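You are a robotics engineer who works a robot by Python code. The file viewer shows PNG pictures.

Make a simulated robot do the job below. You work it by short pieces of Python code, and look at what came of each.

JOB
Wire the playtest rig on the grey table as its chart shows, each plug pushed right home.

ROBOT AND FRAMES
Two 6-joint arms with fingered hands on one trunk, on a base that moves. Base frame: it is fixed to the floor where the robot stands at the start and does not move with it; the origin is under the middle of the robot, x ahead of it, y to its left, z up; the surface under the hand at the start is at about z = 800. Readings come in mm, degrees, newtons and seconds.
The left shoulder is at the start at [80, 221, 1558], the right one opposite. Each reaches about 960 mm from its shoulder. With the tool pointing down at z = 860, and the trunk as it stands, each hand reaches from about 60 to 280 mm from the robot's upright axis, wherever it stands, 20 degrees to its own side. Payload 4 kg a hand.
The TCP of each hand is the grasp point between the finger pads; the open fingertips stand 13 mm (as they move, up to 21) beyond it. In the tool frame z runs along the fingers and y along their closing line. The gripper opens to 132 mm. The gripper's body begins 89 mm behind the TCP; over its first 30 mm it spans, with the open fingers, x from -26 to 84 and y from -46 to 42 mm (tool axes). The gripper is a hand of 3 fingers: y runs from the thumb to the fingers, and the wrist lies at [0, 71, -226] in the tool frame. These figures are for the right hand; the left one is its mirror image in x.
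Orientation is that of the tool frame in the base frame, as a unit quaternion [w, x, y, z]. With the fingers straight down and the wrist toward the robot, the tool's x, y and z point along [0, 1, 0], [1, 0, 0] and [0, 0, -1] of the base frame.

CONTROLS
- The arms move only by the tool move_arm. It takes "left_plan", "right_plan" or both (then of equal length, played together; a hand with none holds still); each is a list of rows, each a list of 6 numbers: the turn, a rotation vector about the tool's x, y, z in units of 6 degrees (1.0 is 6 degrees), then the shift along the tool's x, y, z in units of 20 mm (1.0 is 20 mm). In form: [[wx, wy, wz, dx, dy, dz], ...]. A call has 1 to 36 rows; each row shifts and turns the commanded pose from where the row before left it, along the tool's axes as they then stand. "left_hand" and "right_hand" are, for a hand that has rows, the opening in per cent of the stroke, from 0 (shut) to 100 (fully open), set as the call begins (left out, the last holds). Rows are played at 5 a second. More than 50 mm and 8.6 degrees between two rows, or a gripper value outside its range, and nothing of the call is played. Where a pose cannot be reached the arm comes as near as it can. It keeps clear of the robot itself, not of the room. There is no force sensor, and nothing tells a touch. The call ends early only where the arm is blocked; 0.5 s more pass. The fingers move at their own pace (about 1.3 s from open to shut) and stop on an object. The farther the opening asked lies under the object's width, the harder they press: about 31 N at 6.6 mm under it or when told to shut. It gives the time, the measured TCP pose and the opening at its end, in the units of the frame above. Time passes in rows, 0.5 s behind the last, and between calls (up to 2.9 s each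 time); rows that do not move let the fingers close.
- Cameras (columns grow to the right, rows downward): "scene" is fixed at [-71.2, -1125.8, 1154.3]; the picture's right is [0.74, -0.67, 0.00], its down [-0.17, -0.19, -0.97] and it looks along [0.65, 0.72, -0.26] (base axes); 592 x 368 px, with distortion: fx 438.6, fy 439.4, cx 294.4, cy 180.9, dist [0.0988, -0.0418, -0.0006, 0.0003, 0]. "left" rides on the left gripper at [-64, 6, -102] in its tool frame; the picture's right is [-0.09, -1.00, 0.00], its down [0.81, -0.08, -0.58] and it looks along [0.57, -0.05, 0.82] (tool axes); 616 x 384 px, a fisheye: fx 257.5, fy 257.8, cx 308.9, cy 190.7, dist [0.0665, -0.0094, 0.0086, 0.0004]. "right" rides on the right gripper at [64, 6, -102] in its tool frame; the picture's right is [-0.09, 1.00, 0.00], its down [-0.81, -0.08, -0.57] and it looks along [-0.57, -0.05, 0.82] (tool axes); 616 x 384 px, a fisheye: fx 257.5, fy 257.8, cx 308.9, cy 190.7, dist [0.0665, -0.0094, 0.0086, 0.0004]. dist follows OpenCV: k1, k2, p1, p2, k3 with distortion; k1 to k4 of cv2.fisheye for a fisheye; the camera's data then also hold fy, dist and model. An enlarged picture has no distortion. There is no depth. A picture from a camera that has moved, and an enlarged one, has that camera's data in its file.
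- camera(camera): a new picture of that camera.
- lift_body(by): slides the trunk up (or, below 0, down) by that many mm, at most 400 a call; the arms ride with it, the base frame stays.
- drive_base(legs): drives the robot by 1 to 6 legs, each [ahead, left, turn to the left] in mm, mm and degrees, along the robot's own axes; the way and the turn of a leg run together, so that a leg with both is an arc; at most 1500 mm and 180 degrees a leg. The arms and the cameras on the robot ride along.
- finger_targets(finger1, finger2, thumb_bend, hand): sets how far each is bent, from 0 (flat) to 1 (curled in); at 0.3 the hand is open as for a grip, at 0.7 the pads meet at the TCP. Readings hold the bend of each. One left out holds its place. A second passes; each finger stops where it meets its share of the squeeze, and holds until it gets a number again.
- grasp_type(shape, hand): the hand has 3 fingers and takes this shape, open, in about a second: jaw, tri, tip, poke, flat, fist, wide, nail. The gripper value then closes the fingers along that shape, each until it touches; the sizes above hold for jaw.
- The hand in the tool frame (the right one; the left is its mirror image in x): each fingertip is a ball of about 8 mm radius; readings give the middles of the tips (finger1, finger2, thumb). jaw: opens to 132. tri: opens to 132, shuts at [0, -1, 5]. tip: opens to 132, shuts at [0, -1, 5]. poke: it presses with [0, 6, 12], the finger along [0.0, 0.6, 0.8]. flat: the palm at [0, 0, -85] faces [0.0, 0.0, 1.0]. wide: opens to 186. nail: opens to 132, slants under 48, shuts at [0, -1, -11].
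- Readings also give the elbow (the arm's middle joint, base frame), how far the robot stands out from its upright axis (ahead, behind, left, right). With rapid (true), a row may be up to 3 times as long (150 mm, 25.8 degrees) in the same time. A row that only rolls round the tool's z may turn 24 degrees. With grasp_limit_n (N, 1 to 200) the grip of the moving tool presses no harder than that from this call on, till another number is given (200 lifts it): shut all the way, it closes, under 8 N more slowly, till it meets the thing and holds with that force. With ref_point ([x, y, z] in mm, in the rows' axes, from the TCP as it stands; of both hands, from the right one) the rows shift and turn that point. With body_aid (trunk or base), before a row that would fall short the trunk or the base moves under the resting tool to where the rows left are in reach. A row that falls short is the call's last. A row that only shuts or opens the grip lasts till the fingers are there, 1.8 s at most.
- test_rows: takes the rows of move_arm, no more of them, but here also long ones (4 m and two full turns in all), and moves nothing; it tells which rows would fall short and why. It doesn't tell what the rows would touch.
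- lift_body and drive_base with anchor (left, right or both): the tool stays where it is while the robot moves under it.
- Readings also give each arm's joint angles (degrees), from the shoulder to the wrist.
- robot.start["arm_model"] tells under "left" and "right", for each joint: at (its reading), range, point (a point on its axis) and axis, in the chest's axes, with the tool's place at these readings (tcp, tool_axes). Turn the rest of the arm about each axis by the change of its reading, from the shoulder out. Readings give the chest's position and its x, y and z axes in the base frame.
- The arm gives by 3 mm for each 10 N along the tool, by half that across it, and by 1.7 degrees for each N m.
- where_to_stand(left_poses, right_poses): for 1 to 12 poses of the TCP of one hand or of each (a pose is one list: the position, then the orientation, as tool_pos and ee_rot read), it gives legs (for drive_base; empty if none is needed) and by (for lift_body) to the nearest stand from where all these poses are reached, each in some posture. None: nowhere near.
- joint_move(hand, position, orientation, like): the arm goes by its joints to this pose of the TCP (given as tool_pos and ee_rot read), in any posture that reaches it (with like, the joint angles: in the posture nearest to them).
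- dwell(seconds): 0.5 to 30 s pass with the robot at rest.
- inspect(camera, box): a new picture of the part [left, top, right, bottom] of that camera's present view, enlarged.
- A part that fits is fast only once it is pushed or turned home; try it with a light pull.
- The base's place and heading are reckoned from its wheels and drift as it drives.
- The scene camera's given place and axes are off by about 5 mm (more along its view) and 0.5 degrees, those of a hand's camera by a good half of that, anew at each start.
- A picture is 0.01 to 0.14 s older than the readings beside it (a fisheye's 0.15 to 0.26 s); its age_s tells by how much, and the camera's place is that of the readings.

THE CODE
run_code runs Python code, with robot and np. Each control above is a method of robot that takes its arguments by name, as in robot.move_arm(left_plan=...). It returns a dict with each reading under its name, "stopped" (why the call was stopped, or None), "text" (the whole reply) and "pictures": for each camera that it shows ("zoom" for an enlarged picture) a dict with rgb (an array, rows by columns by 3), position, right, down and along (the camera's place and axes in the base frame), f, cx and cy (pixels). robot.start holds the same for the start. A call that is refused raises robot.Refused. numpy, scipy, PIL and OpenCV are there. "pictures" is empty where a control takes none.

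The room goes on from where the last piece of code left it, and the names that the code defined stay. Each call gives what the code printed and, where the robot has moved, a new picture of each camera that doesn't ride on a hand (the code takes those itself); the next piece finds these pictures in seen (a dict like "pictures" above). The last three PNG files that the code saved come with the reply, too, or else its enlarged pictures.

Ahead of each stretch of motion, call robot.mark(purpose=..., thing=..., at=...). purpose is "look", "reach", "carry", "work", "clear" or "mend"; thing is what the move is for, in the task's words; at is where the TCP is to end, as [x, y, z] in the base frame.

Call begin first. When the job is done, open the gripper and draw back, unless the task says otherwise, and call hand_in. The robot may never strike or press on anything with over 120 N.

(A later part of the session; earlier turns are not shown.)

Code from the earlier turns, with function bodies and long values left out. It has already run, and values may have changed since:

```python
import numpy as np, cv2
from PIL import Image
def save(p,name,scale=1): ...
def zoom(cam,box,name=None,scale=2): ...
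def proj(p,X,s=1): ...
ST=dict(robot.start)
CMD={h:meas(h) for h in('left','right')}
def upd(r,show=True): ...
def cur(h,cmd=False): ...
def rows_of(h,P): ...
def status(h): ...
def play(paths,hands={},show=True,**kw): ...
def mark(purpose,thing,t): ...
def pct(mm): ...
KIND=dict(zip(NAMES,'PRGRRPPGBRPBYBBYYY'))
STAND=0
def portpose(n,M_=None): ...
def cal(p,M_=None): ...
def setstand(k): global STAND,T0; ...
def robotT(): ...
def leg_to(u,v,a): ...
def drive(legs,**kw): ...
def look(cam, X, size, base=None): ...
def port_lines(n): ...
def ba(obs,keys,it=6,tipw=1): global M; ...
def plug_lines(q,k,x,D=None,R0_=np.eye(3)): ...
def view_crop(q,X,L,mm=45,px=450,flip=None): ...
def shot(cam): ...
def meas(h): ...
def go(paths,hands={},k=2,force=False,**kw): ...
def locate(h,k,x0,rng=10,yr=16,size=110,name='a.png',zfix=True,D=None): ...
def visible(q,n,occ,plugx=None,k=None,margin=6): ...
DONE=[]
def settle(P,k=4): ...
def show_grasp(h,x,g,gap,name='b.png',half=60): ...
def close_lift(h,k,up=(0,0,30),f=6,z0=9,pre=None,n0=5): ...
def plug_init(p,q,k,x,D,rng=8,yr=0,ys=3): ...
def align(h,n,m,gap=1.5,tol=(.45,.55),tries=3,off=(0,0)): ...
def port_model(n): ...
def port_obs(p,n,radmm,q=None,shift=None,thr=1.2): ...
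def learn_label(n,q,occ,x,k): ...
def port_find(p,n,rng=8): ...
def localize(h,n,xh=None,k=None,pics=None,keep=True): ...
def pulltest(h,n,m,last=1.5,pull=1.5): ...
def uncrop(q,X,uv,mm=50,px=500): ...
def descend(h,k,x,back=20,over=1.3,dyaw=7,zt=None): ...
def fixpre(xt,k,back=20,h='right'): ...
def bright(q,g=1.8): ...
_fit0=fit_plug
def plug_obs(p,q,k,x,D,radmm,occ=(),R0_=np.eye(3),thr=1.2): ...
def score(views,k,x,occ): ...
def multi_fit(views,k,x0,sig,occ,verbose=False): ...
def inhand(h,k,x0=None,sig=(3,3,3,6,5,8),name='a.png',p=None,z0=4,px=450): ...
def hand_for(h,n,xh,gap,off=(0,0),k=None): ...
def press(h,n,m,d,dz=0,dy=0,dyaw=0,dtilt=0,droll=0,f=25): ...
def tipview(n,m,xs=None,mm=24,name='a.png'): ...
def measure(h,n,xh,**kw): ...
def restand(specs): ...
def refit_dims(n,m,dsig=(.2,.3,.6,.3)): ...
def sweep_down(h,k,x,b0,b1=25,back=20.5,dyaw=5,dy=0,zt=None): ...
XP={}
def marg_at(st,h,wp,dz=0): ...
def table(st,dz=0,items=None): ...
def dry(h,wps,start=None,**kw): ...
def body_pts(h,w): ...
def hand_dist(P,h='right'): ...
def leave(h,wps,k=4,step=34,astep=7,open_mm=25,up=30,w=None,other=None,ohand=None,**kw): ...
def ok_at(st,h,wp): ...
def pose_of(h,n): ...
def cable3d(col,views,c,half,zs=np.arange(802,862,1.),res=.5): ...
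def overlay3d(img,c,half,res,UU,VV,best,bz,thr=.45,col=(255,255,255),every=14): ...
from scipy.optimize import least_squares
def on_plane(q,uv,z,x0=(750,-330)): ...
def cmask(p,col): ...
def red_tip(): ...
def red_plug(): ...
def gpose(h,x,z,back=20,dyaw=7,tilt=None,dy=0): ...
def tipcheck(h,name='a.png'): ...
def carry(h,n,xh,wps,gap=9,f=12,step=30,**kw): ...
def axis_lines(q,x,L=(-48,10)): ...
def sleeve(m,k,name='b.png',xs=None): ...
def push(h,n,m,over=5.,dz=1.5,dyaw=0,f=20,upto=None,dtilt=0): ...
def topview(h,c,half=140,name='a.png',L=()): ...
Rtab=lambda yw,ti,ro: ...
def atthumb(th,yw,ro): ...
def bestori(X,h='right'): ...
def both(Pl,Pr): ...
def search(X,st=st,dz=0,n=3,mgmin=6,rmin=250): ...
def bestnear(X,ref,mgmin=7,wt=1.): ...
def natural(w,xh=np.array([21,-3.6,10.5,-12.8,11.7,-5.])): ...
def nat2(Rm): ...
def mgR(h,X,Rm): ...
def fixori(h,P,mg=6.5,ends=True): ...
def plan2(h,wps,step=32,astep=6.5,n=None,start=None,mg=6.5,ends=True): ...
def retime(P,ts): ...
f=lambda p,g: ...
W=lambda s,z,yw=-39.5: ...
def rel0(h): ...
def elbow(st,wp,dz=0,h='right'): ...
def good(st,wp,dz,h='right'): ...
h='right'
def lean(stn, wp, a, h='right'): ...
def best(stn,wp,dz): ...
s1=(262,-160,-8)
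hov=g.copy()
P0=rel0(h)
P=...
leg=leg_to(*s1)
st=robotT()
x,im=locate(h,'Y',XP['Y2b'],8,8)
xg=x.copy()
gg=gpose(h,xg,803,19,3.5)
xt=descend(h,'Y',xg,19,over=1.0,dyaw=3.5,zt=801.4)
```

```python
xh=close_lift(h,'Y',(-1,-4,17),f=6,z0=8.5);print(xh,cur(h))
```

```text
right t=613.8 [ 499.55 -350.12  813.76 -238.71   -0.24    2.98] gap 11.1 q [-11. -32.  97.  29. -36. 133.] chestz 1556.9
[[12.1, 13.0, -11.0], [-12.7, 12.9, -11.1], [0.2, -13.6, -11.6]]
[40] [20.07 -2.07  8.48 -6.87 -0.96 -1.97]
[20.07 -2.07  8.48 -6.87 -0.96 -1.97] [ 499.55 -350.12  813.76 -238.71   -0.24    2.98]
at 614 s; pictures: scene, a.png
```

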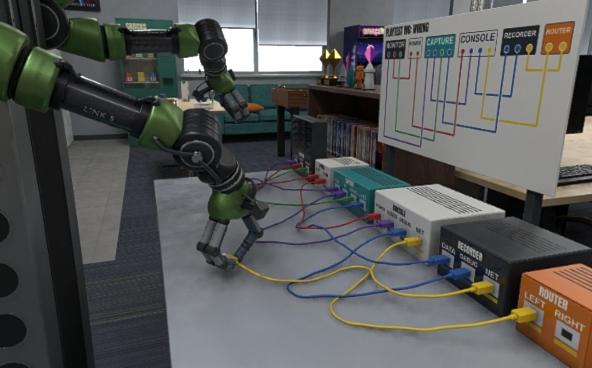

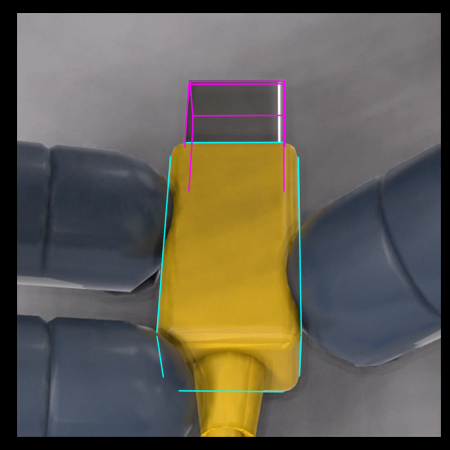

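```python
pre=hand_for(h,'Rou2',xh,11);print(pre)
wps=[[490,-388,824,-190,0,3],[492,-462,828,-135,0,3],[518,-562,829,-85,0,3],[568,-650,830,-48,0,3],[640,-704,831,-15,0,3],[715,pre[1],833,pre[3]-2,1,3]]
P=plan2(h,wps,step=30,astep=7.2)
print([int(good(st,w,0)[0]) for w in P]);print(np.round(P[::3]))
R=rows_of(h,P);print(len(R));print(robot.test_rows(right_plan=R[:36])['text'])
print([(z,np.round(good(st,P[-1],z)[0]),np.round(good(st,pre+[31,0,0,0,0,0],z)[0])) for z in (0,-60,-80,-100,-120,-140)])
```

```text
[ 792.06 -710.92  830.64    6.19    2.38    1.69]
right 36 rows; margins [35, 35, 35, 35, 36, 37, 38, 37, 32, 27, 22, 17, 14, 10, 8, 7, 7, 7, 7, 7, 7, 7, 9, 11, 15, 18, 23, 27, 31, 36, 41, 45, 49, 46, 41, 37, 35]
[6, 7, 9, 11, 8, 6, 5, 4, 3, 3, 3, 3, 3, 3, 2, 1, 0, 1, 0, 1, 0, 1, 2, 5, 8, 12, 14, 15, 15, 18, 20, 23, 26, 29, 33, 30, 28]
[[ 500. -350.  814. -239.   -0.    3.]
 [ 494. -361.  818. -221.   -0.    3.]
 [ 491. -379.  823. -200.   -0.    3.]
 [ 490. -400.  825. -179.    0.    3.]
 [ 491. -427.  827. -158.   -0.    3.]
 [ 492. -460.  828. -137.   -0.    5.]
 [ 498. -497.  828. -115.    0.    7.]
 [ 511. -542.  829.  -94.    0.    4.]
 [ 530. -590.  829.  -73.    0.    3.]
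 [ 561. -641.  830.  -52.    0.    3.]
 [ 600. -683.  830.  -31.    0.    3.]
 [ 656. -707.  831.  -10.    0.    3.]
 [ 715. -711.  833.    4.    1.    3.]]
36
every row is in reach
right fingertips at the last pose, as now bent (base frame): [[360.0, -930.0, 844.0], [383.0, -938.0, 844.0], [363.0, -960.0, 844.0]]
[(0, np.float64(29.0), np.int64(-50)), (-60, np.float64(33.0), np.float64(13.0)), (-80, np.float64(32.0), np.float64(22.0)), (-100, np.float64(31.0), np.float64(28.0)), (-120, np.float64(31.0), np.float64(34.0)), (-140, np.float64(31.0), np.float64(38.0))]
at 614 s; pictures: scene
```

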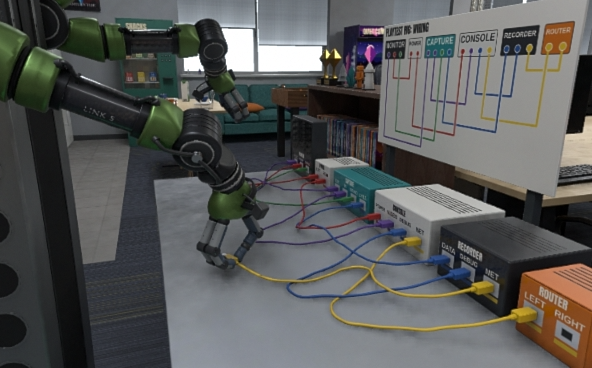

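```python
mark('carry','yellow plug',pre)
go({h:P},{h:0},k=0,grasp_limit_n=8)
xh=inhand(h,'Y',xh,z0=xh[2])[0];print(xh)
```

```text
right t=622.3 [ 712.13 -710.86  830.74    3.81    0.37    2.8 ] gap 10.0 q [  26.   20.   49.  -38.  -50. -108.] chestz 1558.4
[33] [ 20.75  -3.09   8.37 -10.13   0.59  -4.01]
[ 20.75  -3.09   8.37 -10.13   0.59  -4.01]
at 622 s; pictures: scene, a.png
```

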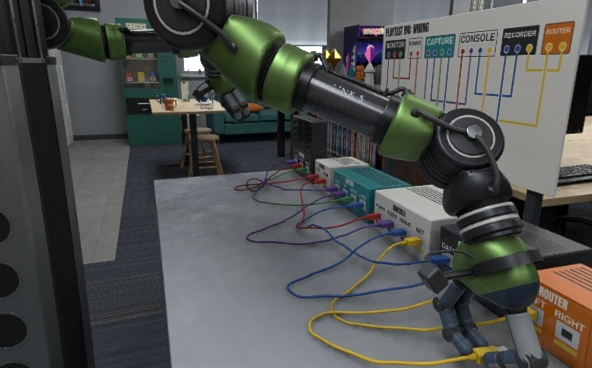

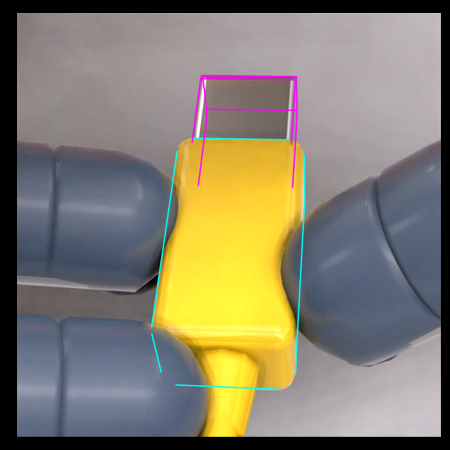

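```python
pre=hand_for(h,'Rou2',xh,11);mark('carry','yellow plug',pre)
r=upd(robot.lift_body(by=-90,anchor='right'));print(r['stopped'])
for hh in ('left','right'): CMD[hh]=meas(hh);status(hh)
print(pre,[good(st,w,ST['chest position'][2]-1558) for w in (pre,pre+[31,0,0,0,0,0])])
m=carry(h,'Rou2',xh,[],gap=11,f=8,k=4)
```

```text
None
left t=623.3 [623.14 151.18 977.18   9.86  24.76   0.07] gap 26.3 q [ 13. -34. 127. -43. -76. -72.] chestz 1536.1
right t=623.3 [ 711.8  -710.86  830.43    3.8     0.36    2.81] gap 10.0 q [  26.   18.   56.  -36.  -54. -112.] chestz 1536.1
[ 791.02 -710.9   831.26    9.52    1.31    3.84] [(np.float64(7.040231844606321), np.float64(-104.71447894117946)), (-50, 0)]
right 5 rows; margins [42, 41, 36, 29, 21, 15]
right t=625.2 [ 793.78 -710.51  832.94    9.72    1.59    4.12] gap 10.0 q [  23.   34.   30.  -38.  -45. -106.] chestz 1536.1
[35] [ 20.76  -3.15   8.38 -10.21   0.64  -4.19]
loc [-0.9  -0.92 -0.4  -0.04 -0.13 -0.03] sd [0.11 0.04 0.09] [('Rou1', 10, 0.9), ('Rou2', 51, 0.13), ('Rec2', 21, 0.09), ('Rou1', 14, 0.12), ('Rou2', 45, 0.23)]
label points 50
Y x [ 814.08 -711.68  840.93   -0.81    1.87   -0.15] sd [0.05 0.02 0.06 0.08 0.19 0.22]  [] [] [(36, 0.2), (37, 0.12)]
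tip-port (hand cam only) [-9.22 -0.55  1.53] [-0.63  1.56  0.19]  both [-8.83 -0.58  1.19] [-0.81  1.87 -0.15] FRONT GAP 20.82
in hand [ 21.09  -3.21   8.02 -10.34   0.92  -4.45] gap 10.0 hand [9.7  1.71 4.06]
at 625 s; pictures: scene, a.png
```

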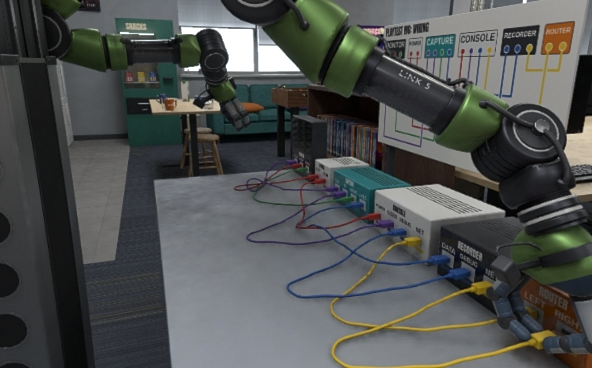

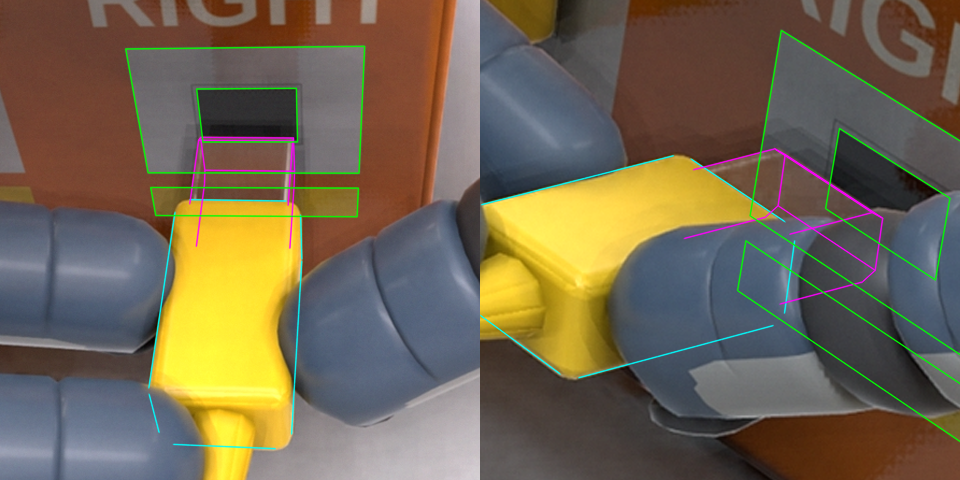

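```python
print(r['text'])
print(ST['chest position'])
pe=cur(h,True)+[28,0,1,0,0,0]
print([(z,np.round(good(st,pe,z),0)) for z in (-22,-30,-40,-50,-60,-80)])
print(robot.test_rows(right_plan=rows_of(h,np.linspace(cur(h,True),pe,8)))['text'])
```

```text
time_s: 623.3
left_tool_pos: [629.2, -117.5, 979.2]
left_ee_rot: [0.026, 0.97, -0.117, 0.213]
left_finger_gap: 26.3
left_shape: nail
left_bend: [0.67, 0.68, 0.48]
left_fingertips: [[-12.1, 20.5, -10.6], [12.3, 21.0, -11.1], [-0.4, -21.9, -12.7]]
left_joint angles: [13.4, -34.1, 0.0, 126.9, -43.1, -76.0, -72.4]
left_elbow: [192.5, -59.6, 1204.6]
left hand out of reach, approached as far as the arm can: row 1 (row 1: the arm would meet the robot's body; short by 68.0 mm and 0.0 degrees)
right_tool_pos: [366.1, -943.9, 830.6]
right_ee_rot: [0.009, 0.172, 0.985, 0.023]
right_finger_gap: 10.0
right_shape: nail
right_bend: [0.73, 0.72, 0.53]
right_fingertips: [[12.7, 11.9, -11.5], [-12.7, 12.9, -11.1], [-0.6, -13.7, -13.5]]
right_joint angles: [26.5, 17.8, 0.0, 56.0, -35.6, -54.3, -111.5]
right_elbow: [215.0, -618.6, 1189.5]
trunk travel left (down, up): [-789.0, 51.0]
robot x, y, heading: [178.9, -260.4, -31.4]
stands out: [558.0, 290.0, 425.0, 564.0]
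chest position: [180.7, -261.0, 1536.1]
chest axes: [[0.8553, -0.5182, -0.0013], [0.5182, 0.8553, 0.0006], [0.0008, -0.0012, 1.0]]
[181.0, -261.2, 1536.1]
[(-22, array([-50,   0])), (-30, array([-50,   0])), (-40, array([-50,   0])), (-50, array([   7., -106.])), (-60, array([  13., -109.])), (-80, array([  22., -113.]))]
right hand would fall short: row 5 (row 5: the arm is stretched; short by 4.0 mm and 0.0 degrees; the last pose is in reach with the trunk moved by -100.0 mm; with body_aid the robot looks for a place from which the rows are in reach)
right fingertips at the last pose, as now bent (base frame): [[456.0, -973.0, 844.0], [479.0, -978.0, 845.0], [461.0, -1001.0, 845.0]]
at 625 s; pictures: scene
```

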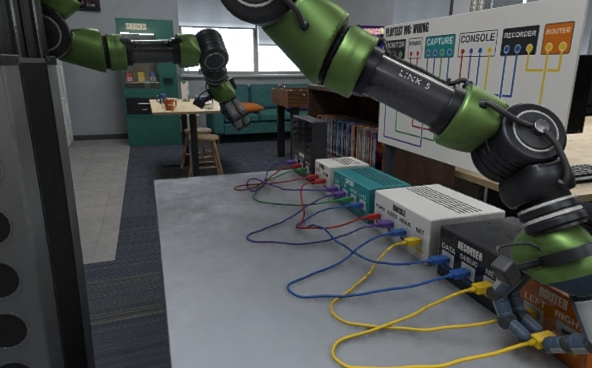

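```python
tl=np.array([632,70,1000,0,25,0.]);print(elbow(st,cur('left'),-22,'left')[0],elbow(st,tl,-22,'left')[0])
Pl=plan2('left',[tl],step=30)
mark('clear','left elbow away from the trunk',tl)
go({'left':Pl},{},k=0)
mark('carry','yellow plug',cur(h,True))
r=upd(robot.lift_body(by=-65,anchor='right'));print([l for l in r['text'].split('\n') if 'reach' in l or 'chest p' in l])
for hh in ('left','right'): CMD[hh]=meas(hh);status(hh)
m=measure(h,'Rou2',m['xh'])
```

```text
[ -92.62 -179.95 -334.9 ] [ -95.03 -245.59 -335.15]
left 5 rows; margins [20, 19, 18, 17, 17, 16]
left t=626.7 [ 632.73   71.51 1002.81    0.07   25.11    0.12] gap 26.3 q [ -9. -34. 131. -45. -88. -66.] chestz 1536.1
['chest position: [180.7, -262.3, 1470.7]']
left t=628.3 [632.29  70.78 936.53  -0.01  25.13  -0.01] gap 26.3 q [ -9. -34. 131. -45. -88. -66.] chestz 1470.7
right t=628.3 [ 793.85 -709.22  832.72    9.67    1.49    4.04] gap 10.0 q [  23.   26.   56.  -30.  -60. -119.] chestz 1470.7
loc [-0.76 -1.52  0.76 -0.01 -0.23 -0.02] sd [0.07 0.02 0.06] [('Rou1', 11, 0.93), ('Rou2', 103, 0.1), ('Rec2', 20, 0.11), ('Rou1', 12, 0.08), ('Rou2', 87, 0.16)]
Y x [ 814.64 -711.04  841.61   -1.12    2.19   -0.52] sd [0.06 0.02 0.07 0.09 0.25 0.25]  [] [] [(38, 0.29), (23, 0.1)]
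tip-port (hand cam only) [-8.82  0.04  2.45] [-0.85  1.93 -0.2 ]  both [-8.27 -0.01  1.93] [-1.12  2.19 -0.52] FRONT GAP 20.26
in hand [ 21.4   -3.34   7.76 -10.61   1.24  -4.75] gap 10.0 hand [9.67 1.72 3.98]
at 628 s; pictures: scene, a.png
```

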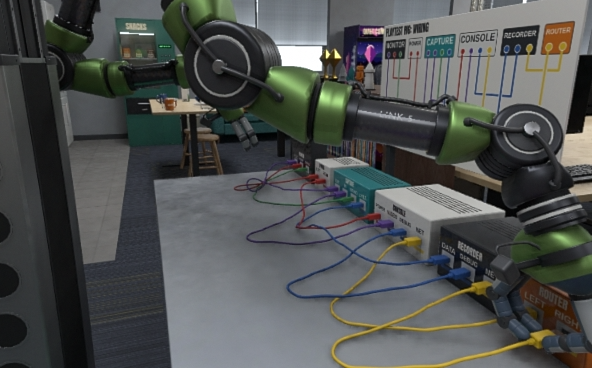

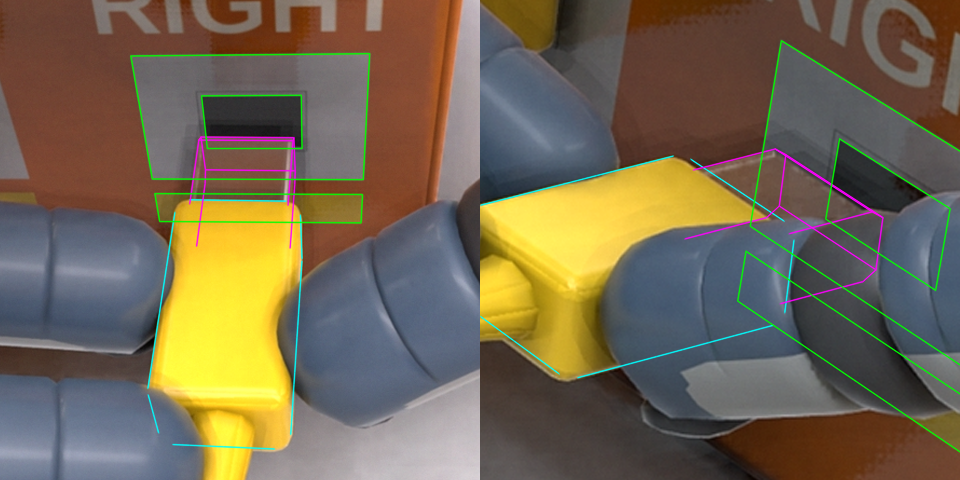

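```python
m,ok=align(h,'Rou2',m,tol=(.6,.7),tries=2);print(ok,m['rel'])
```

```text
right t=629.5 [ 800.26 -710.5   830.9    10.3     0.85    4.46] gap 10.0 q [  22.   28.   52.  -31.  -59. -119.] chestz 1470.8
loc [-0.39 -0.81  1.36  0.03 -0.18 -0.04] sd [0.07 0.02 0.06] [('Rou2', 81, 0.1), ('Rec2', 18, 0.11), ('Rou1', 11, 0.06), ('Rou2', 65, 0.15)]
Y x [ 821.23 -711.51  840.4    -0.49    1.37   -0.15] sd [0.05 0.02 0.06 0.09 0.22 0.24]  [] [] [(34, 0.23), (33, 0.24)]
tip-port (hand cam only) [-1.99 -0.33  0.76] [-0.32  0.92  0.26]  both [-1.67 -0.35  0.55] [-0.49  1.37 -0.15] FRONT GAP 13.66
in hand [ 21.12  -3.36   8.07 -10.62   1.19  -4.73] gap 10.0 hand [10.28  1.03  4.46]
True [-1.67 -0.35  0.55]
at 630 s; pictures: scene, a.png
```

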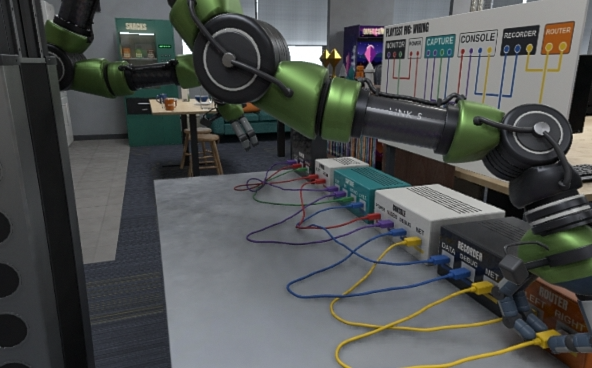

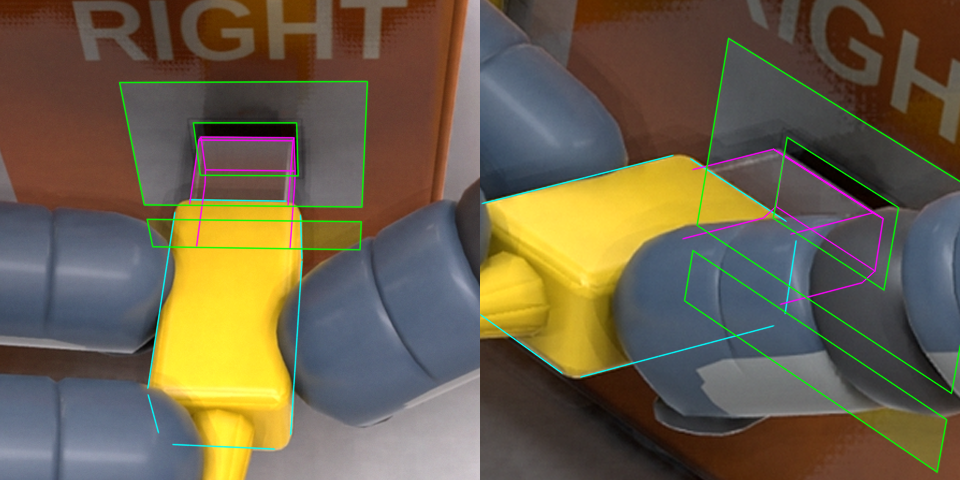

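```python
m=push(h,'Rou2',m,over=6.5,dz=1.4,dyaw=0,dtilt=1,f=15);print(m.get('gap'))
```

```text
right t=632.0 [ 816.23 -709.46  831.32   10.25    1.29    5.01] gap 9.8 q [  22.   32.   46.  -31.  -57. -117.] chestz 1470.8
loc [-1.96 -1.9  -0.22 -0.02 -0.13 -0.03] sd [0.09 0.02 0.08] [('Rou2', 62, 0.11), ('Rec2', 12, 0.14), ('Rec3', 24, 0.17), ('Rou2', 57, 0.15)]
Y x [ 834.62 -711.24  840.21   -0.38    1.24   -2.11] sd [0.04 0.03 0.06 0.08 0.2  0.23]  [] [] [(33, 0.14), (24, 0.16)]
tip-port (hand cam only) [11.56 -0.06  0.32] [-0.27  0.67 -1.71]  both [11.72 -0.08  0.34] [-0.38  1.24 -2.11] FRONT GAP 0.27
in hand [ 20.25  -2.69   8.88 -10.46   0.76  -7.25] gap 9.8 hand [10.23  1.42  4.96]
>>> gap with the plug on the port axis 0.28 [-0.35  1.05 -2.  ]
deflection [-5.76 -0.39 -2.02 -0.04 -0.61  0.5 ]
0.2752861277861307
at 632 s; pictures: scene, a.png
```

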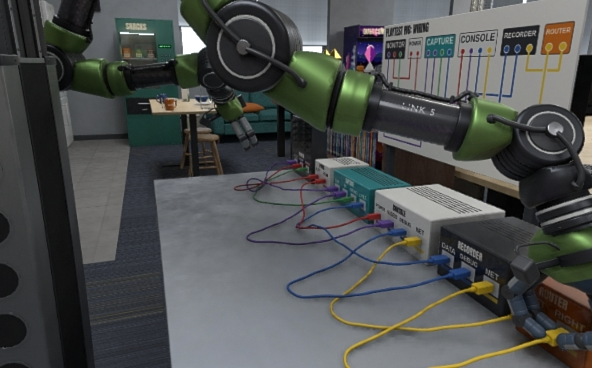

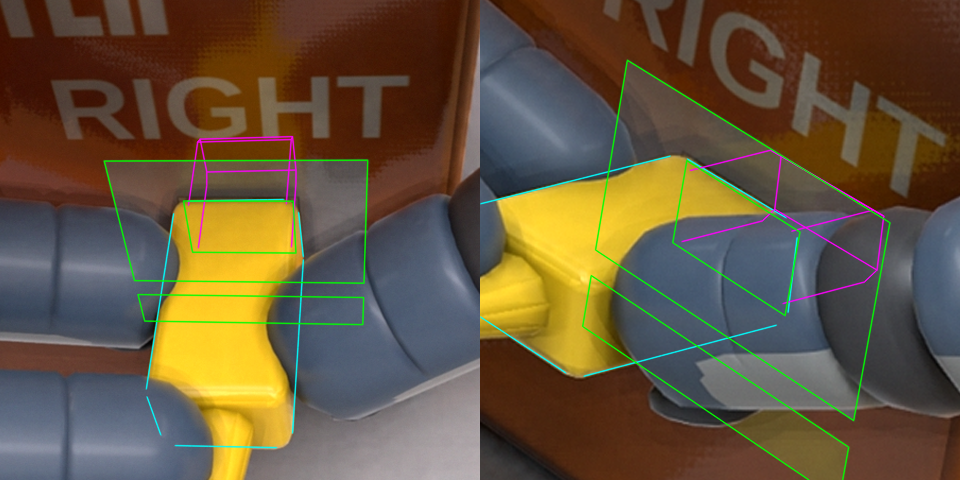

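```python
m=pulltest(h,'Rou2',m,last=2,pull=2);print(m.get('gap'))
```

```text
right t=633.9 [ 813.77 -708.76  830.46   10.38    1.58    5.02] gap 9.2 q [  22.   31.   48.  -30.  -57. -117.] chestz 1471.2
loc [-0.36 -2.67  0.62 -0.21 -0.09 -0.1 ] sd [0.08 0.02 0.07] [('Rou2', 66, 0.09), ('Rec2', 10, 0.11), ('Rec3', 26, 0.13), ('Rou2', 59, 0.18)]
Y x [ 834.69 -711.26  840.13   -0.23    1.79   -2.29] sd [0.05 0.02 0.06 0.08 0.2  0.23]  [] [] [(33, 0.23), (24, 0.11)]
tip-port (hand cam only) [11.56 -0.05  0.41] [-0.09  1.13 -1.84]  both [11.79 -0.06  0.37] [-0.23  1.79 -2.29] FRONT GAP 0.20
in hand [ 21.22  -2.84   8.72 -10.32   1.06  -7.31] gap 9.2 hand [10.28  1.63  4.8 ]
>>> gap with the plug on the port axis 0.28 [-0.18  1.53 -2.12]
deflection [ 1.13 -0.09 -0.01  0.01 -0.4   0.34]
0.2765924617491414
at 634 s; pictures: scene, a.png
```

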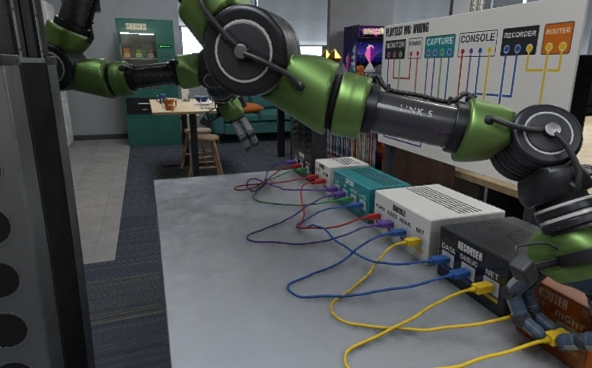

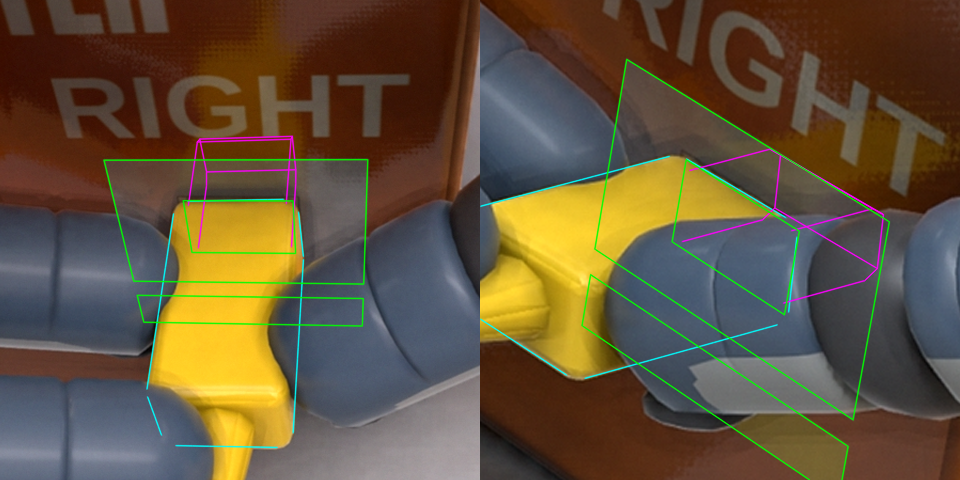

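```python
DONE.append('Rou2')
end=np.array([650,-560,965,5,22,0.])
s0=cur(h,True);P0=rel0(h)
P=plan2(h,[s0+[-7,0,22,0,0,0],s0+[-24,2,48,0,0,0],[730,-660,925,7,10,2],end],step=32,start=P0[-1])
print([int(good(st,w,-87)[0]) for w in P])
tx=robot.test_rows(right_plan=rows_of(h,np.vstack([P0,P[1:]])))['text'];print(tx)
if 'short' not in tx:
    mark('clear','yellow plug in Router RIGHT',end)
    play({h:P0},{h:pct(20.3)},show=False)
    go({h:P},{h:pct(26)},k=1)
    Image.fromarray(np.ascontiguousarray(shot('right')['rgb']).astype(np.uint8)[::-1,::-1].copy()).save('a.png')
    Image.fromarray(np.ascontiguousarray(shot('left')['rgb']).astype(np.uint8)[::-1,::-1].copy()).save('b.png')
print(len(DONE),sorted(DONE))
```

```text
right 10 rows; margins [37, 43, 47, 43, 41, 40, 40, 33, 27, 23, 22]
[30, 36, 40, 35, 26, 19, 14, 11, 8, 6, 6]
every row is in reach
right fingertips at the last pose, as now bent (base frame): [[357.0, -766.0, 971.0], [379.0, -772.0, 980.0], [360.0, -792.0, 977.0]]
right t=639.0 [ 650.87 -564.15  965.33    4.92   22.07   -0.13] gap 24.8 q [  17.  -16.  125.  -26.  -72. -112.] chestz 1472.1
18 ['Cap1', 'Cap2', 'Cap3', 'Cap4', 'Con1', 'Con2', 'Con3', 'Con4', 'Mon1', 'Mon2', 'Mon3', 'Pow1', 'Pow2', 'Rec1', 'Rec2', 'Rec3', 'Rou1', 'Rou2']
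at 639 s; pictures: scene, a.png, b.png
```

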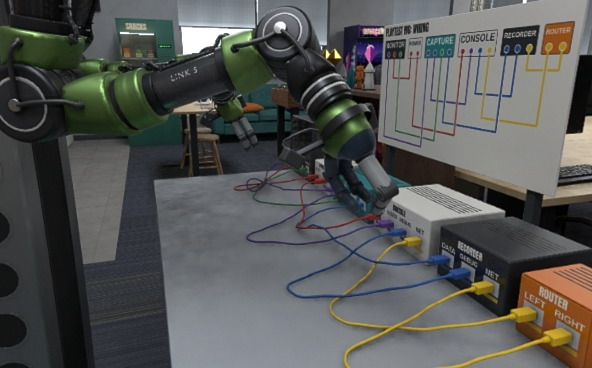

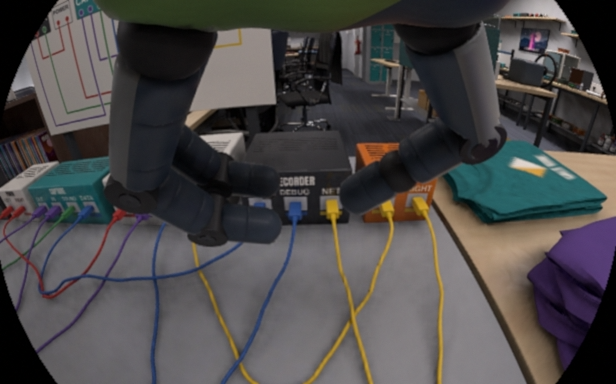

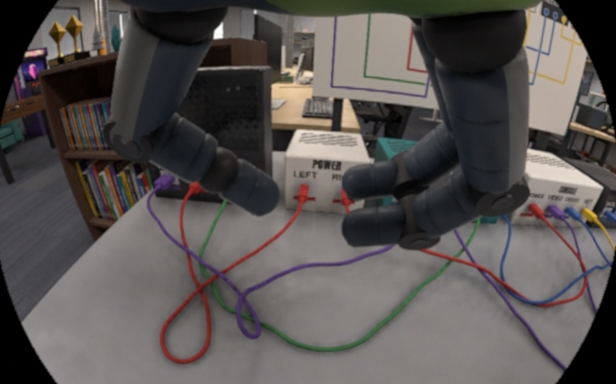

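```python
z=zoom('scene',[378,5,592,175]);Image.fromarray(np.ascontiguousarray(z['rgb']).astype(np.uint8)).resize((1100,int(1100*z['rgb'].shape[0]/z['rgb'].shape[1]))).save('c.png')
names=['Mon1','Mon2','Mon3','Pow1','Pow2','Cap1','Cap2','Cap3','Cap4','Con1','Con2','Con3','Con4','Rec1','Rec2','Rec3','Rou1','Rou2']
def tile(cam,n,px=230):
    try:
        p=look(cam,portpose(n)[0]-[12,0,0],90);im=np.ascontiguousarray(p['rgb']).astype(np.uint8)
        if cam!='scene': im=im[::-1,::-1]
        im=np.array(Image.fromarray(np.ascontiguousarray(im)).resize((px,px)))
    except Exception as e:
        im=np.zeros((px,px,3),np.uint8)
    cv2.putText(im,n+' '+cam,(3,14),0,.5,(255,255,255),1);return im
T=[tile('scene',n) for n in names];Image.fromarray(np.vstack([np.hstack(T[i:i+6]) for i in (0,6,12)])).save('a.png')
T=[tile('left' if i<8 else 'right',n) for i,n in enumerate(names)];Image.fromarray(np.vstack([np.hstack(T[i:i+6]) for i in (0,6,12)])).save('b.png')
```

```text
at 639 s; pictures: c.png, a.png, b.png
```

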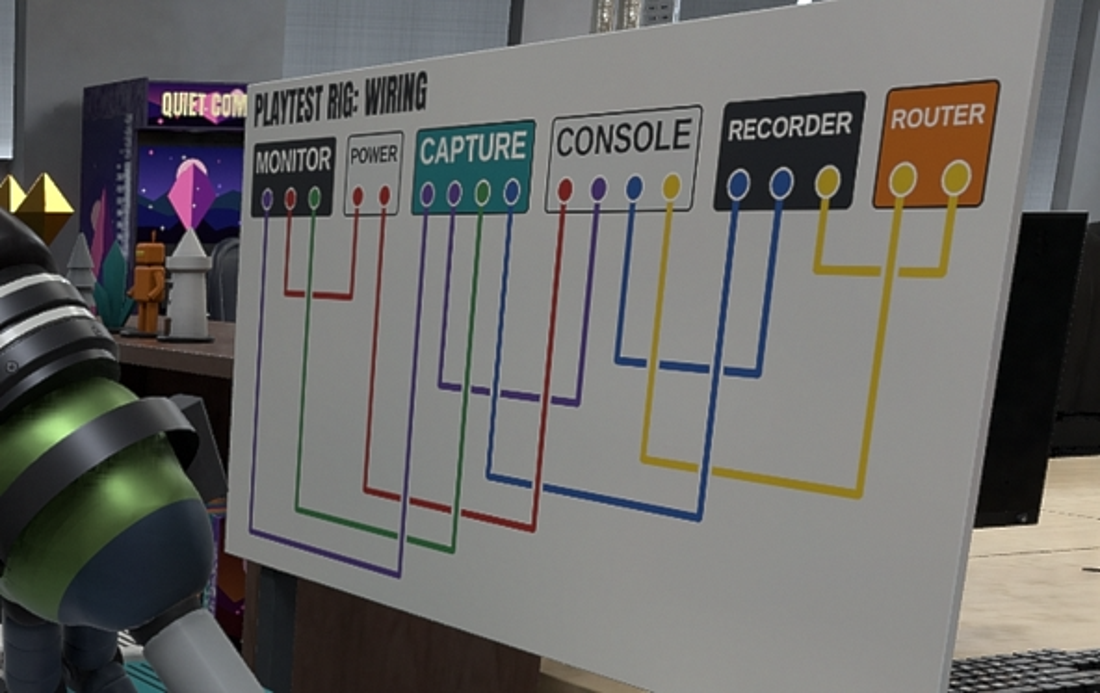

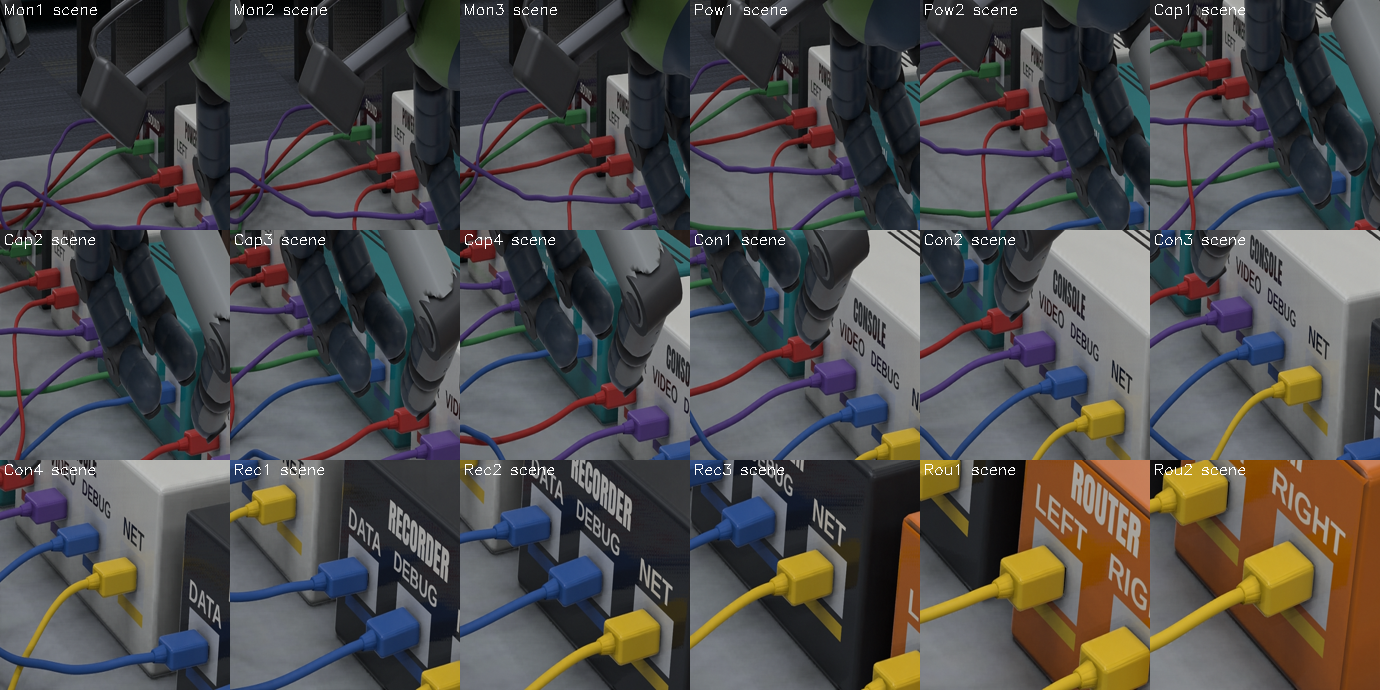

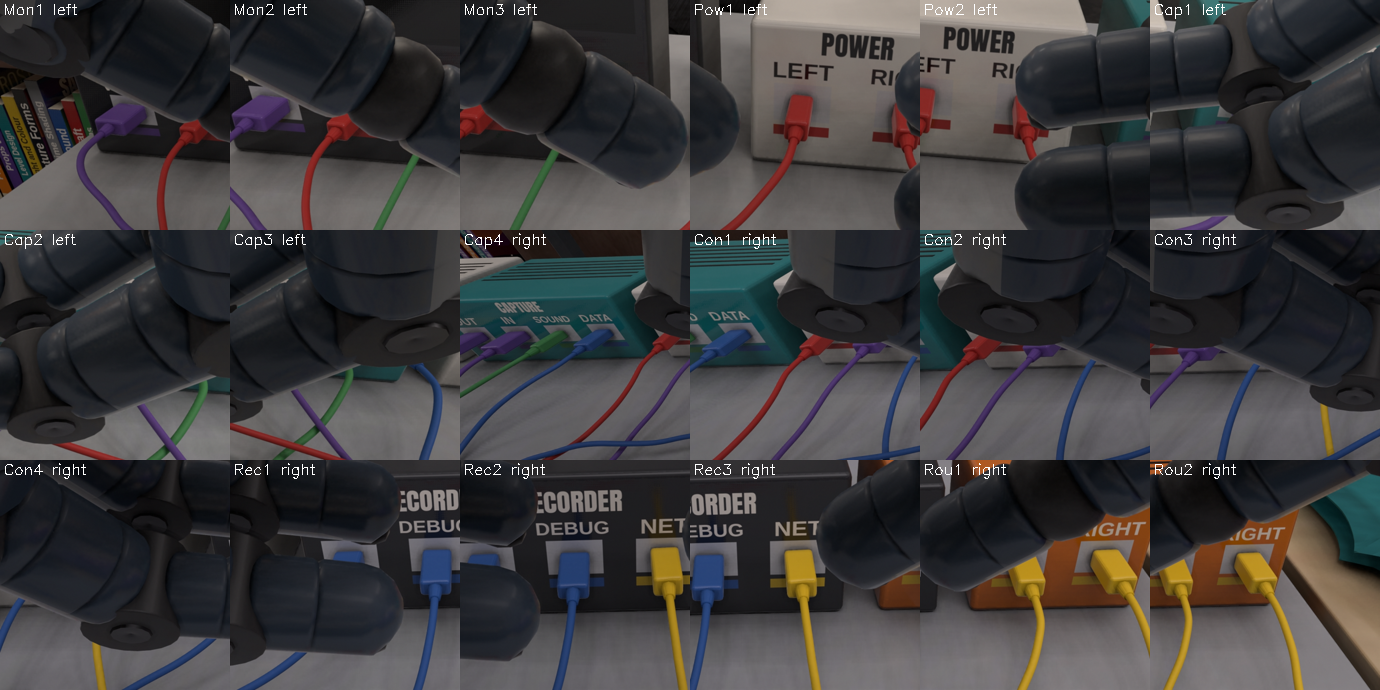

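```python
mark('clear','playtest rig',cur('right',True))
r=upd(robot.move_arm(left_plan=[[0.]*6],right_plan=[[0.]*6],left_hand=100.,right_hand=100.));print(r['stopped'],ST['left_finger_gap'],ST['right_finger_gap'])
def tile(cam,n,px=230,sz=60):
    try:
        p=look(cam,portpose(n)[0]-[10,0,0],sz);im=np.ascontiguousarray(p['rgb']).astype(np.uint8)
        if cam!='scene': im=im[::-1,::-1]
        im=np.array(Image.fromarray(np.ascontiguousarray(im)).resize((px,px)))
    except Exception as e:
        im=np.zeros((px,px,3),np.uint8)
    cv2.putText(im,n+' '+cam,(3,14),0,.5,(255,255,255),1);return im
T=[tile('left' if i<9 else 'right',n) for i,n in enumerate(names)];Image.fromarray(np.vstack([np.hstack(T[i:i+6]) for i in (0,6,12)])).save('b.png')
T=[tile('scene',n,450,50) for n in names[12:]];Image.fromarray(np.vstack([np.hstack(T[i:i+3]) for i in (0,3)])).save('a.png')
```

```text
None 131.0 131.1
at 641 s; pictures: scene, b.png, a.png
```

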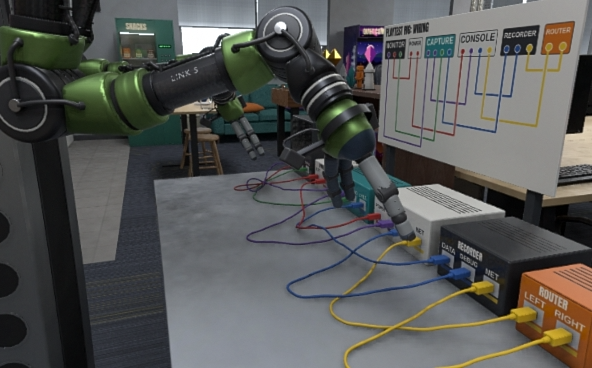

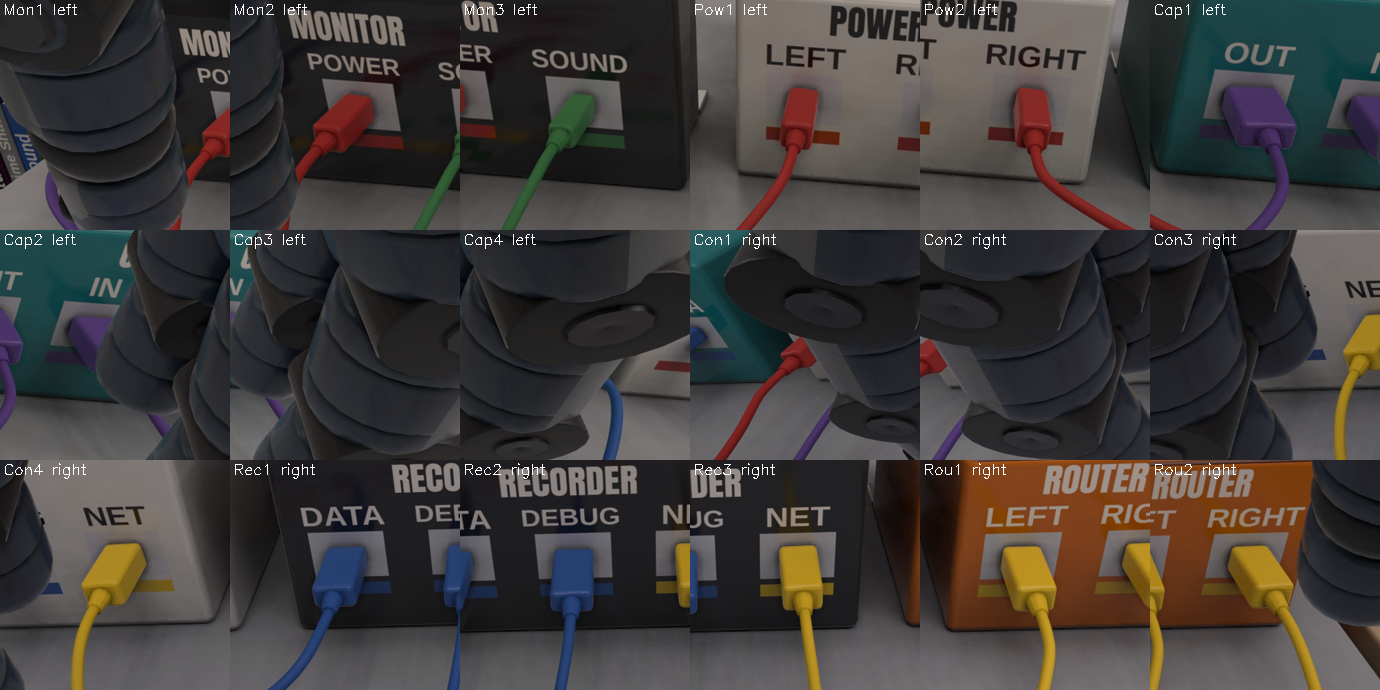

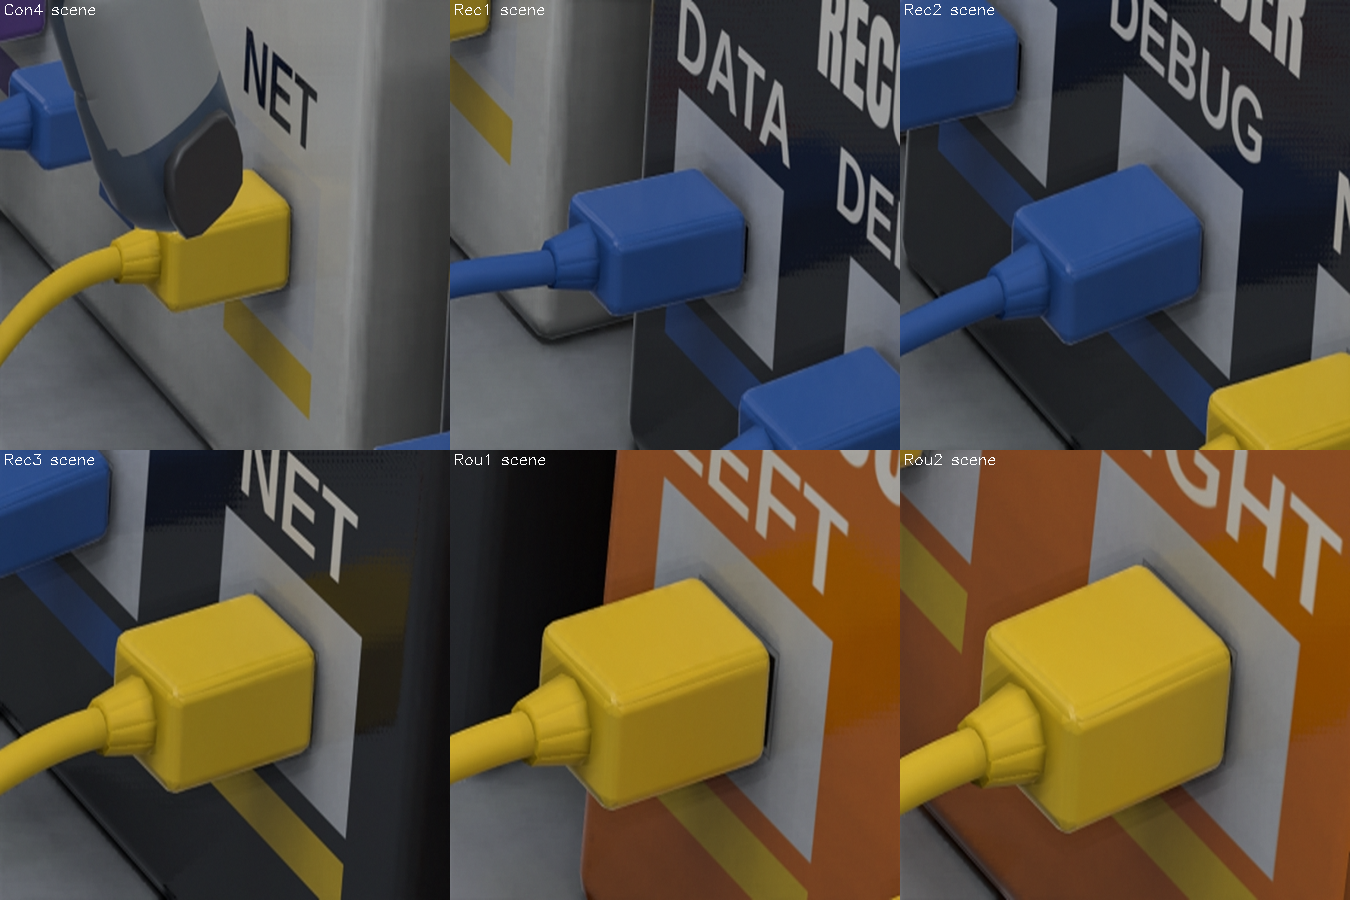

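```python
def seat(n,cams,sz=60,show=True):
    k=KIND[n];c,Rb=portpose(n);x0=np.r_[c-Rb[:,0]*.3,0,0,0];views=[];ims=[]
    for cam in cams:
        p=look(cam,c-[10,0,0],sz if cam!='scene' else sz+10);q=cal(p)
        p['vis']={n:visible(q,n,[],x0,k)}
        d,_=port_find(p,n,7);q['position']=q['position']-Rb@d
        for rad in (1.,.6,.5):
            o=port_obs(p,n,rad,q=q);X,N,part=port_model(n);vis=visible(q,n,[],x0,k)
            keep=np.array([vis[np.argmin(np.linalg.norm(X-xx,axis=1))] for xx in o['X']])&(o['part']!=2)
            def f(z):
                q2=dict(q);q2['position']=q['position']+Rb@np.r_[0,z]
                r=((proj(q2,c+o['X'][keep]@Rb.T)-o['m'][keep])*o['nn'][keep]).sum(1)/o['sc'][keep];return r
            s=least_squares(f,[0,0],loss='cauchy',f_scale=.15);q['position']=q['position']+Rb@np.r_[0,s.x]
        views.append((p,q))
    x,_=_fit0(views,k,x0,np.array([3,1,1,4,4,6.]),rads=(1.5,.9,.5),verbose=False)
    rel=(x[:3]-c)@Rb
    print(n,cams,'gap %.2f side %.2f up %.2f'%(-rel[0],rel[1],rel[2]),np.round(x[3:],1))
    return np.hstack([view_crop(q,c-[8,0,0],plug_lines(q,k,x)+port_lines(n),55,300) for p,q in views])
I=[seat(n,['scene','right']) for n in ['Rec1','Rec2','Rec3','Rou1','Rou2','Con4']]
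Image.fromarray(np.vstack([np.hstack(I[i:i+2]) for i in (0,2,4)])).save('a.png')
```

```text
Rec1 ['scene', 'right'] gap 0.57 side 0.23 up 0.03 [-2.2 -0.  -3. ]
Rec2 ['scene', 'right'] gap 0.57 side -0.14 up -0.21 [-0.2  3.4 -0. ]
Rec3 ['scene', 'right'] gap 0.29 side -0.03 up 0.06 [-0.   0.5 -1.6]
Rou1 ['scene', 'right'] gap 0.48 side 0.28 up -0.12 [-2.2  0.7 -1.3]
Rou2 ['scene', 'right'] gap 0.30 side 0.06 up -0.04 [ 0.6  1.  -2. ]
Con4 ['scene', 'right'] gap 0.22 side 0.23 up 0.12 [ 0.6 -0.2 -2. ]
at 641 s; pictures: a.png
```

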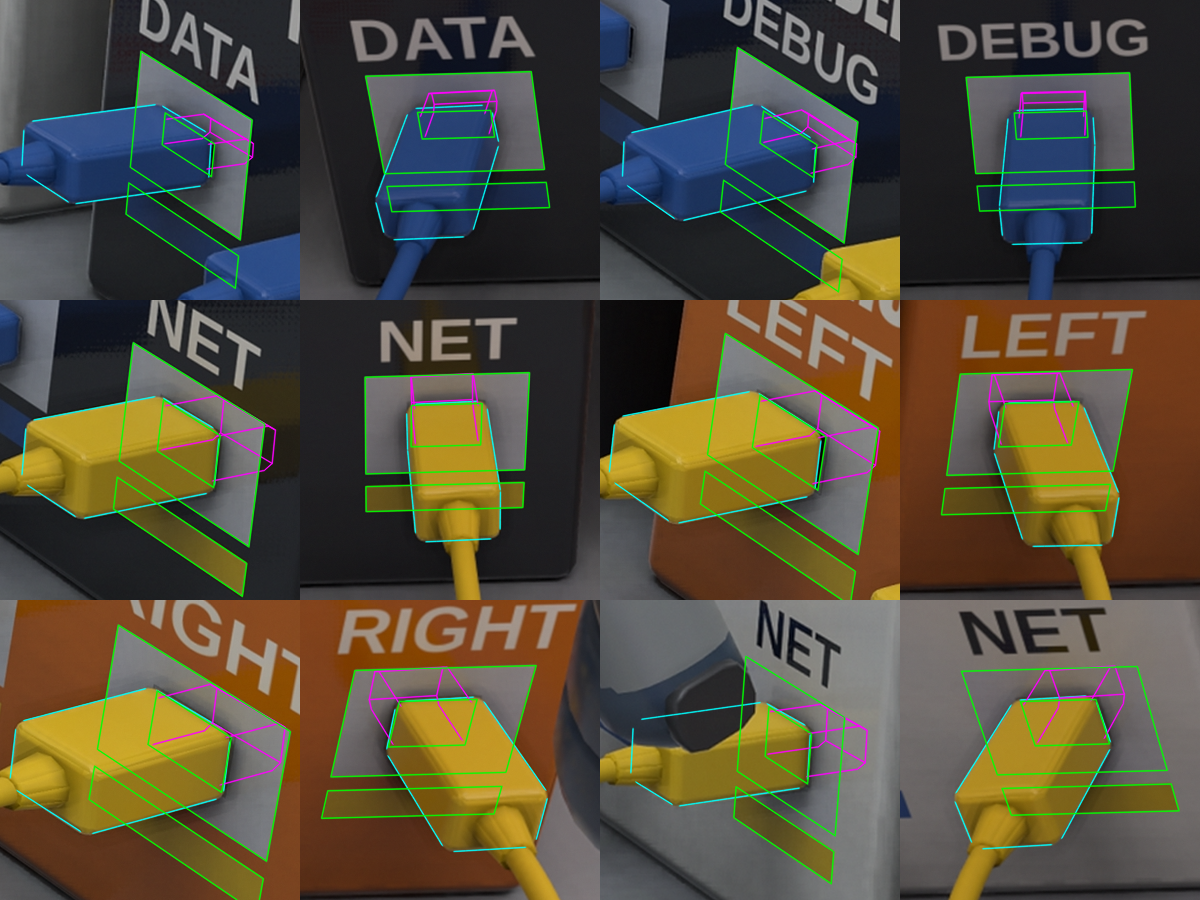

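```python
I=[]
for n,cams in [('Mon3',['left','scene']),('Pow1',['left','scene']),('Pow2',['left','scene']),('Cap1',['left','right']),('Cap4',['scene','right']),('Con1',['scene','left']),('Con2',['scene','left']),('Con3',['scene','left'])]:
    try: I.append(seat(n,cams))
    except Exception as e: print(n,e);I.append(np.zeros((300,600,3),np.uint8))
Image.fromarray(np.vstack([np.hstack(I[i:i+2]) for i in (0,2,4,6)])).save('a.png')
T=[tile(c,n,300,55) for c,n in [('scene','Mon1'),('left','Mon2'),('right','Cap2'),('right','Cap3')]];Image.fromarray(np.hstack(T)).save('b.png')
a=np.ascontiguousarray(shot('left')['rgb']).astype(np.uint8)[::-1,::-1];b=np.ascontiguousarray(shot('right')['rgb']).astype(np.uint8)[::-1,::-1]
Image.fromarray(np.hstack([a,b])).save('c.png')
```

```text
Mon3 ['left', 'scene'] gap 0.21 side 0.17 up -0.09 [ 0.2 -0.4  5. ]
Pow1 ['left', 'scene'] gap 0.35 side 0.11 up -0.10 [-0.4  1.3  2.6]
Pow2 ['left', 'scene'] gap -1.92 side -0.10 up -1.15 [0.8 1.2 4.3]
Cap1 ['left', 'right'] gap 0.28 side -0.21 up 0.04 [-0.4  0.5 -2.3]
Cap4 ['scene', 'right'] gap 0.29 side 0.23 up 0.07 [ 0.7 -0.4 -4.1]
Con1 ['scene', 'left'] gap 0.35 side -0.00 up 0.07 [-0.5  1.7 -8.9]
Con2 ['scene', 'left'] gap 0.96 side 0.68 up 0.34 [-0.1 -0.1 -0.1]
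Con3 ['scene', 'left'] gap -0.17 side -1.00 up -0.35 [-1.4  0.  -0.4]
at 641 s; pictures: a.png, b.png, c.png
```

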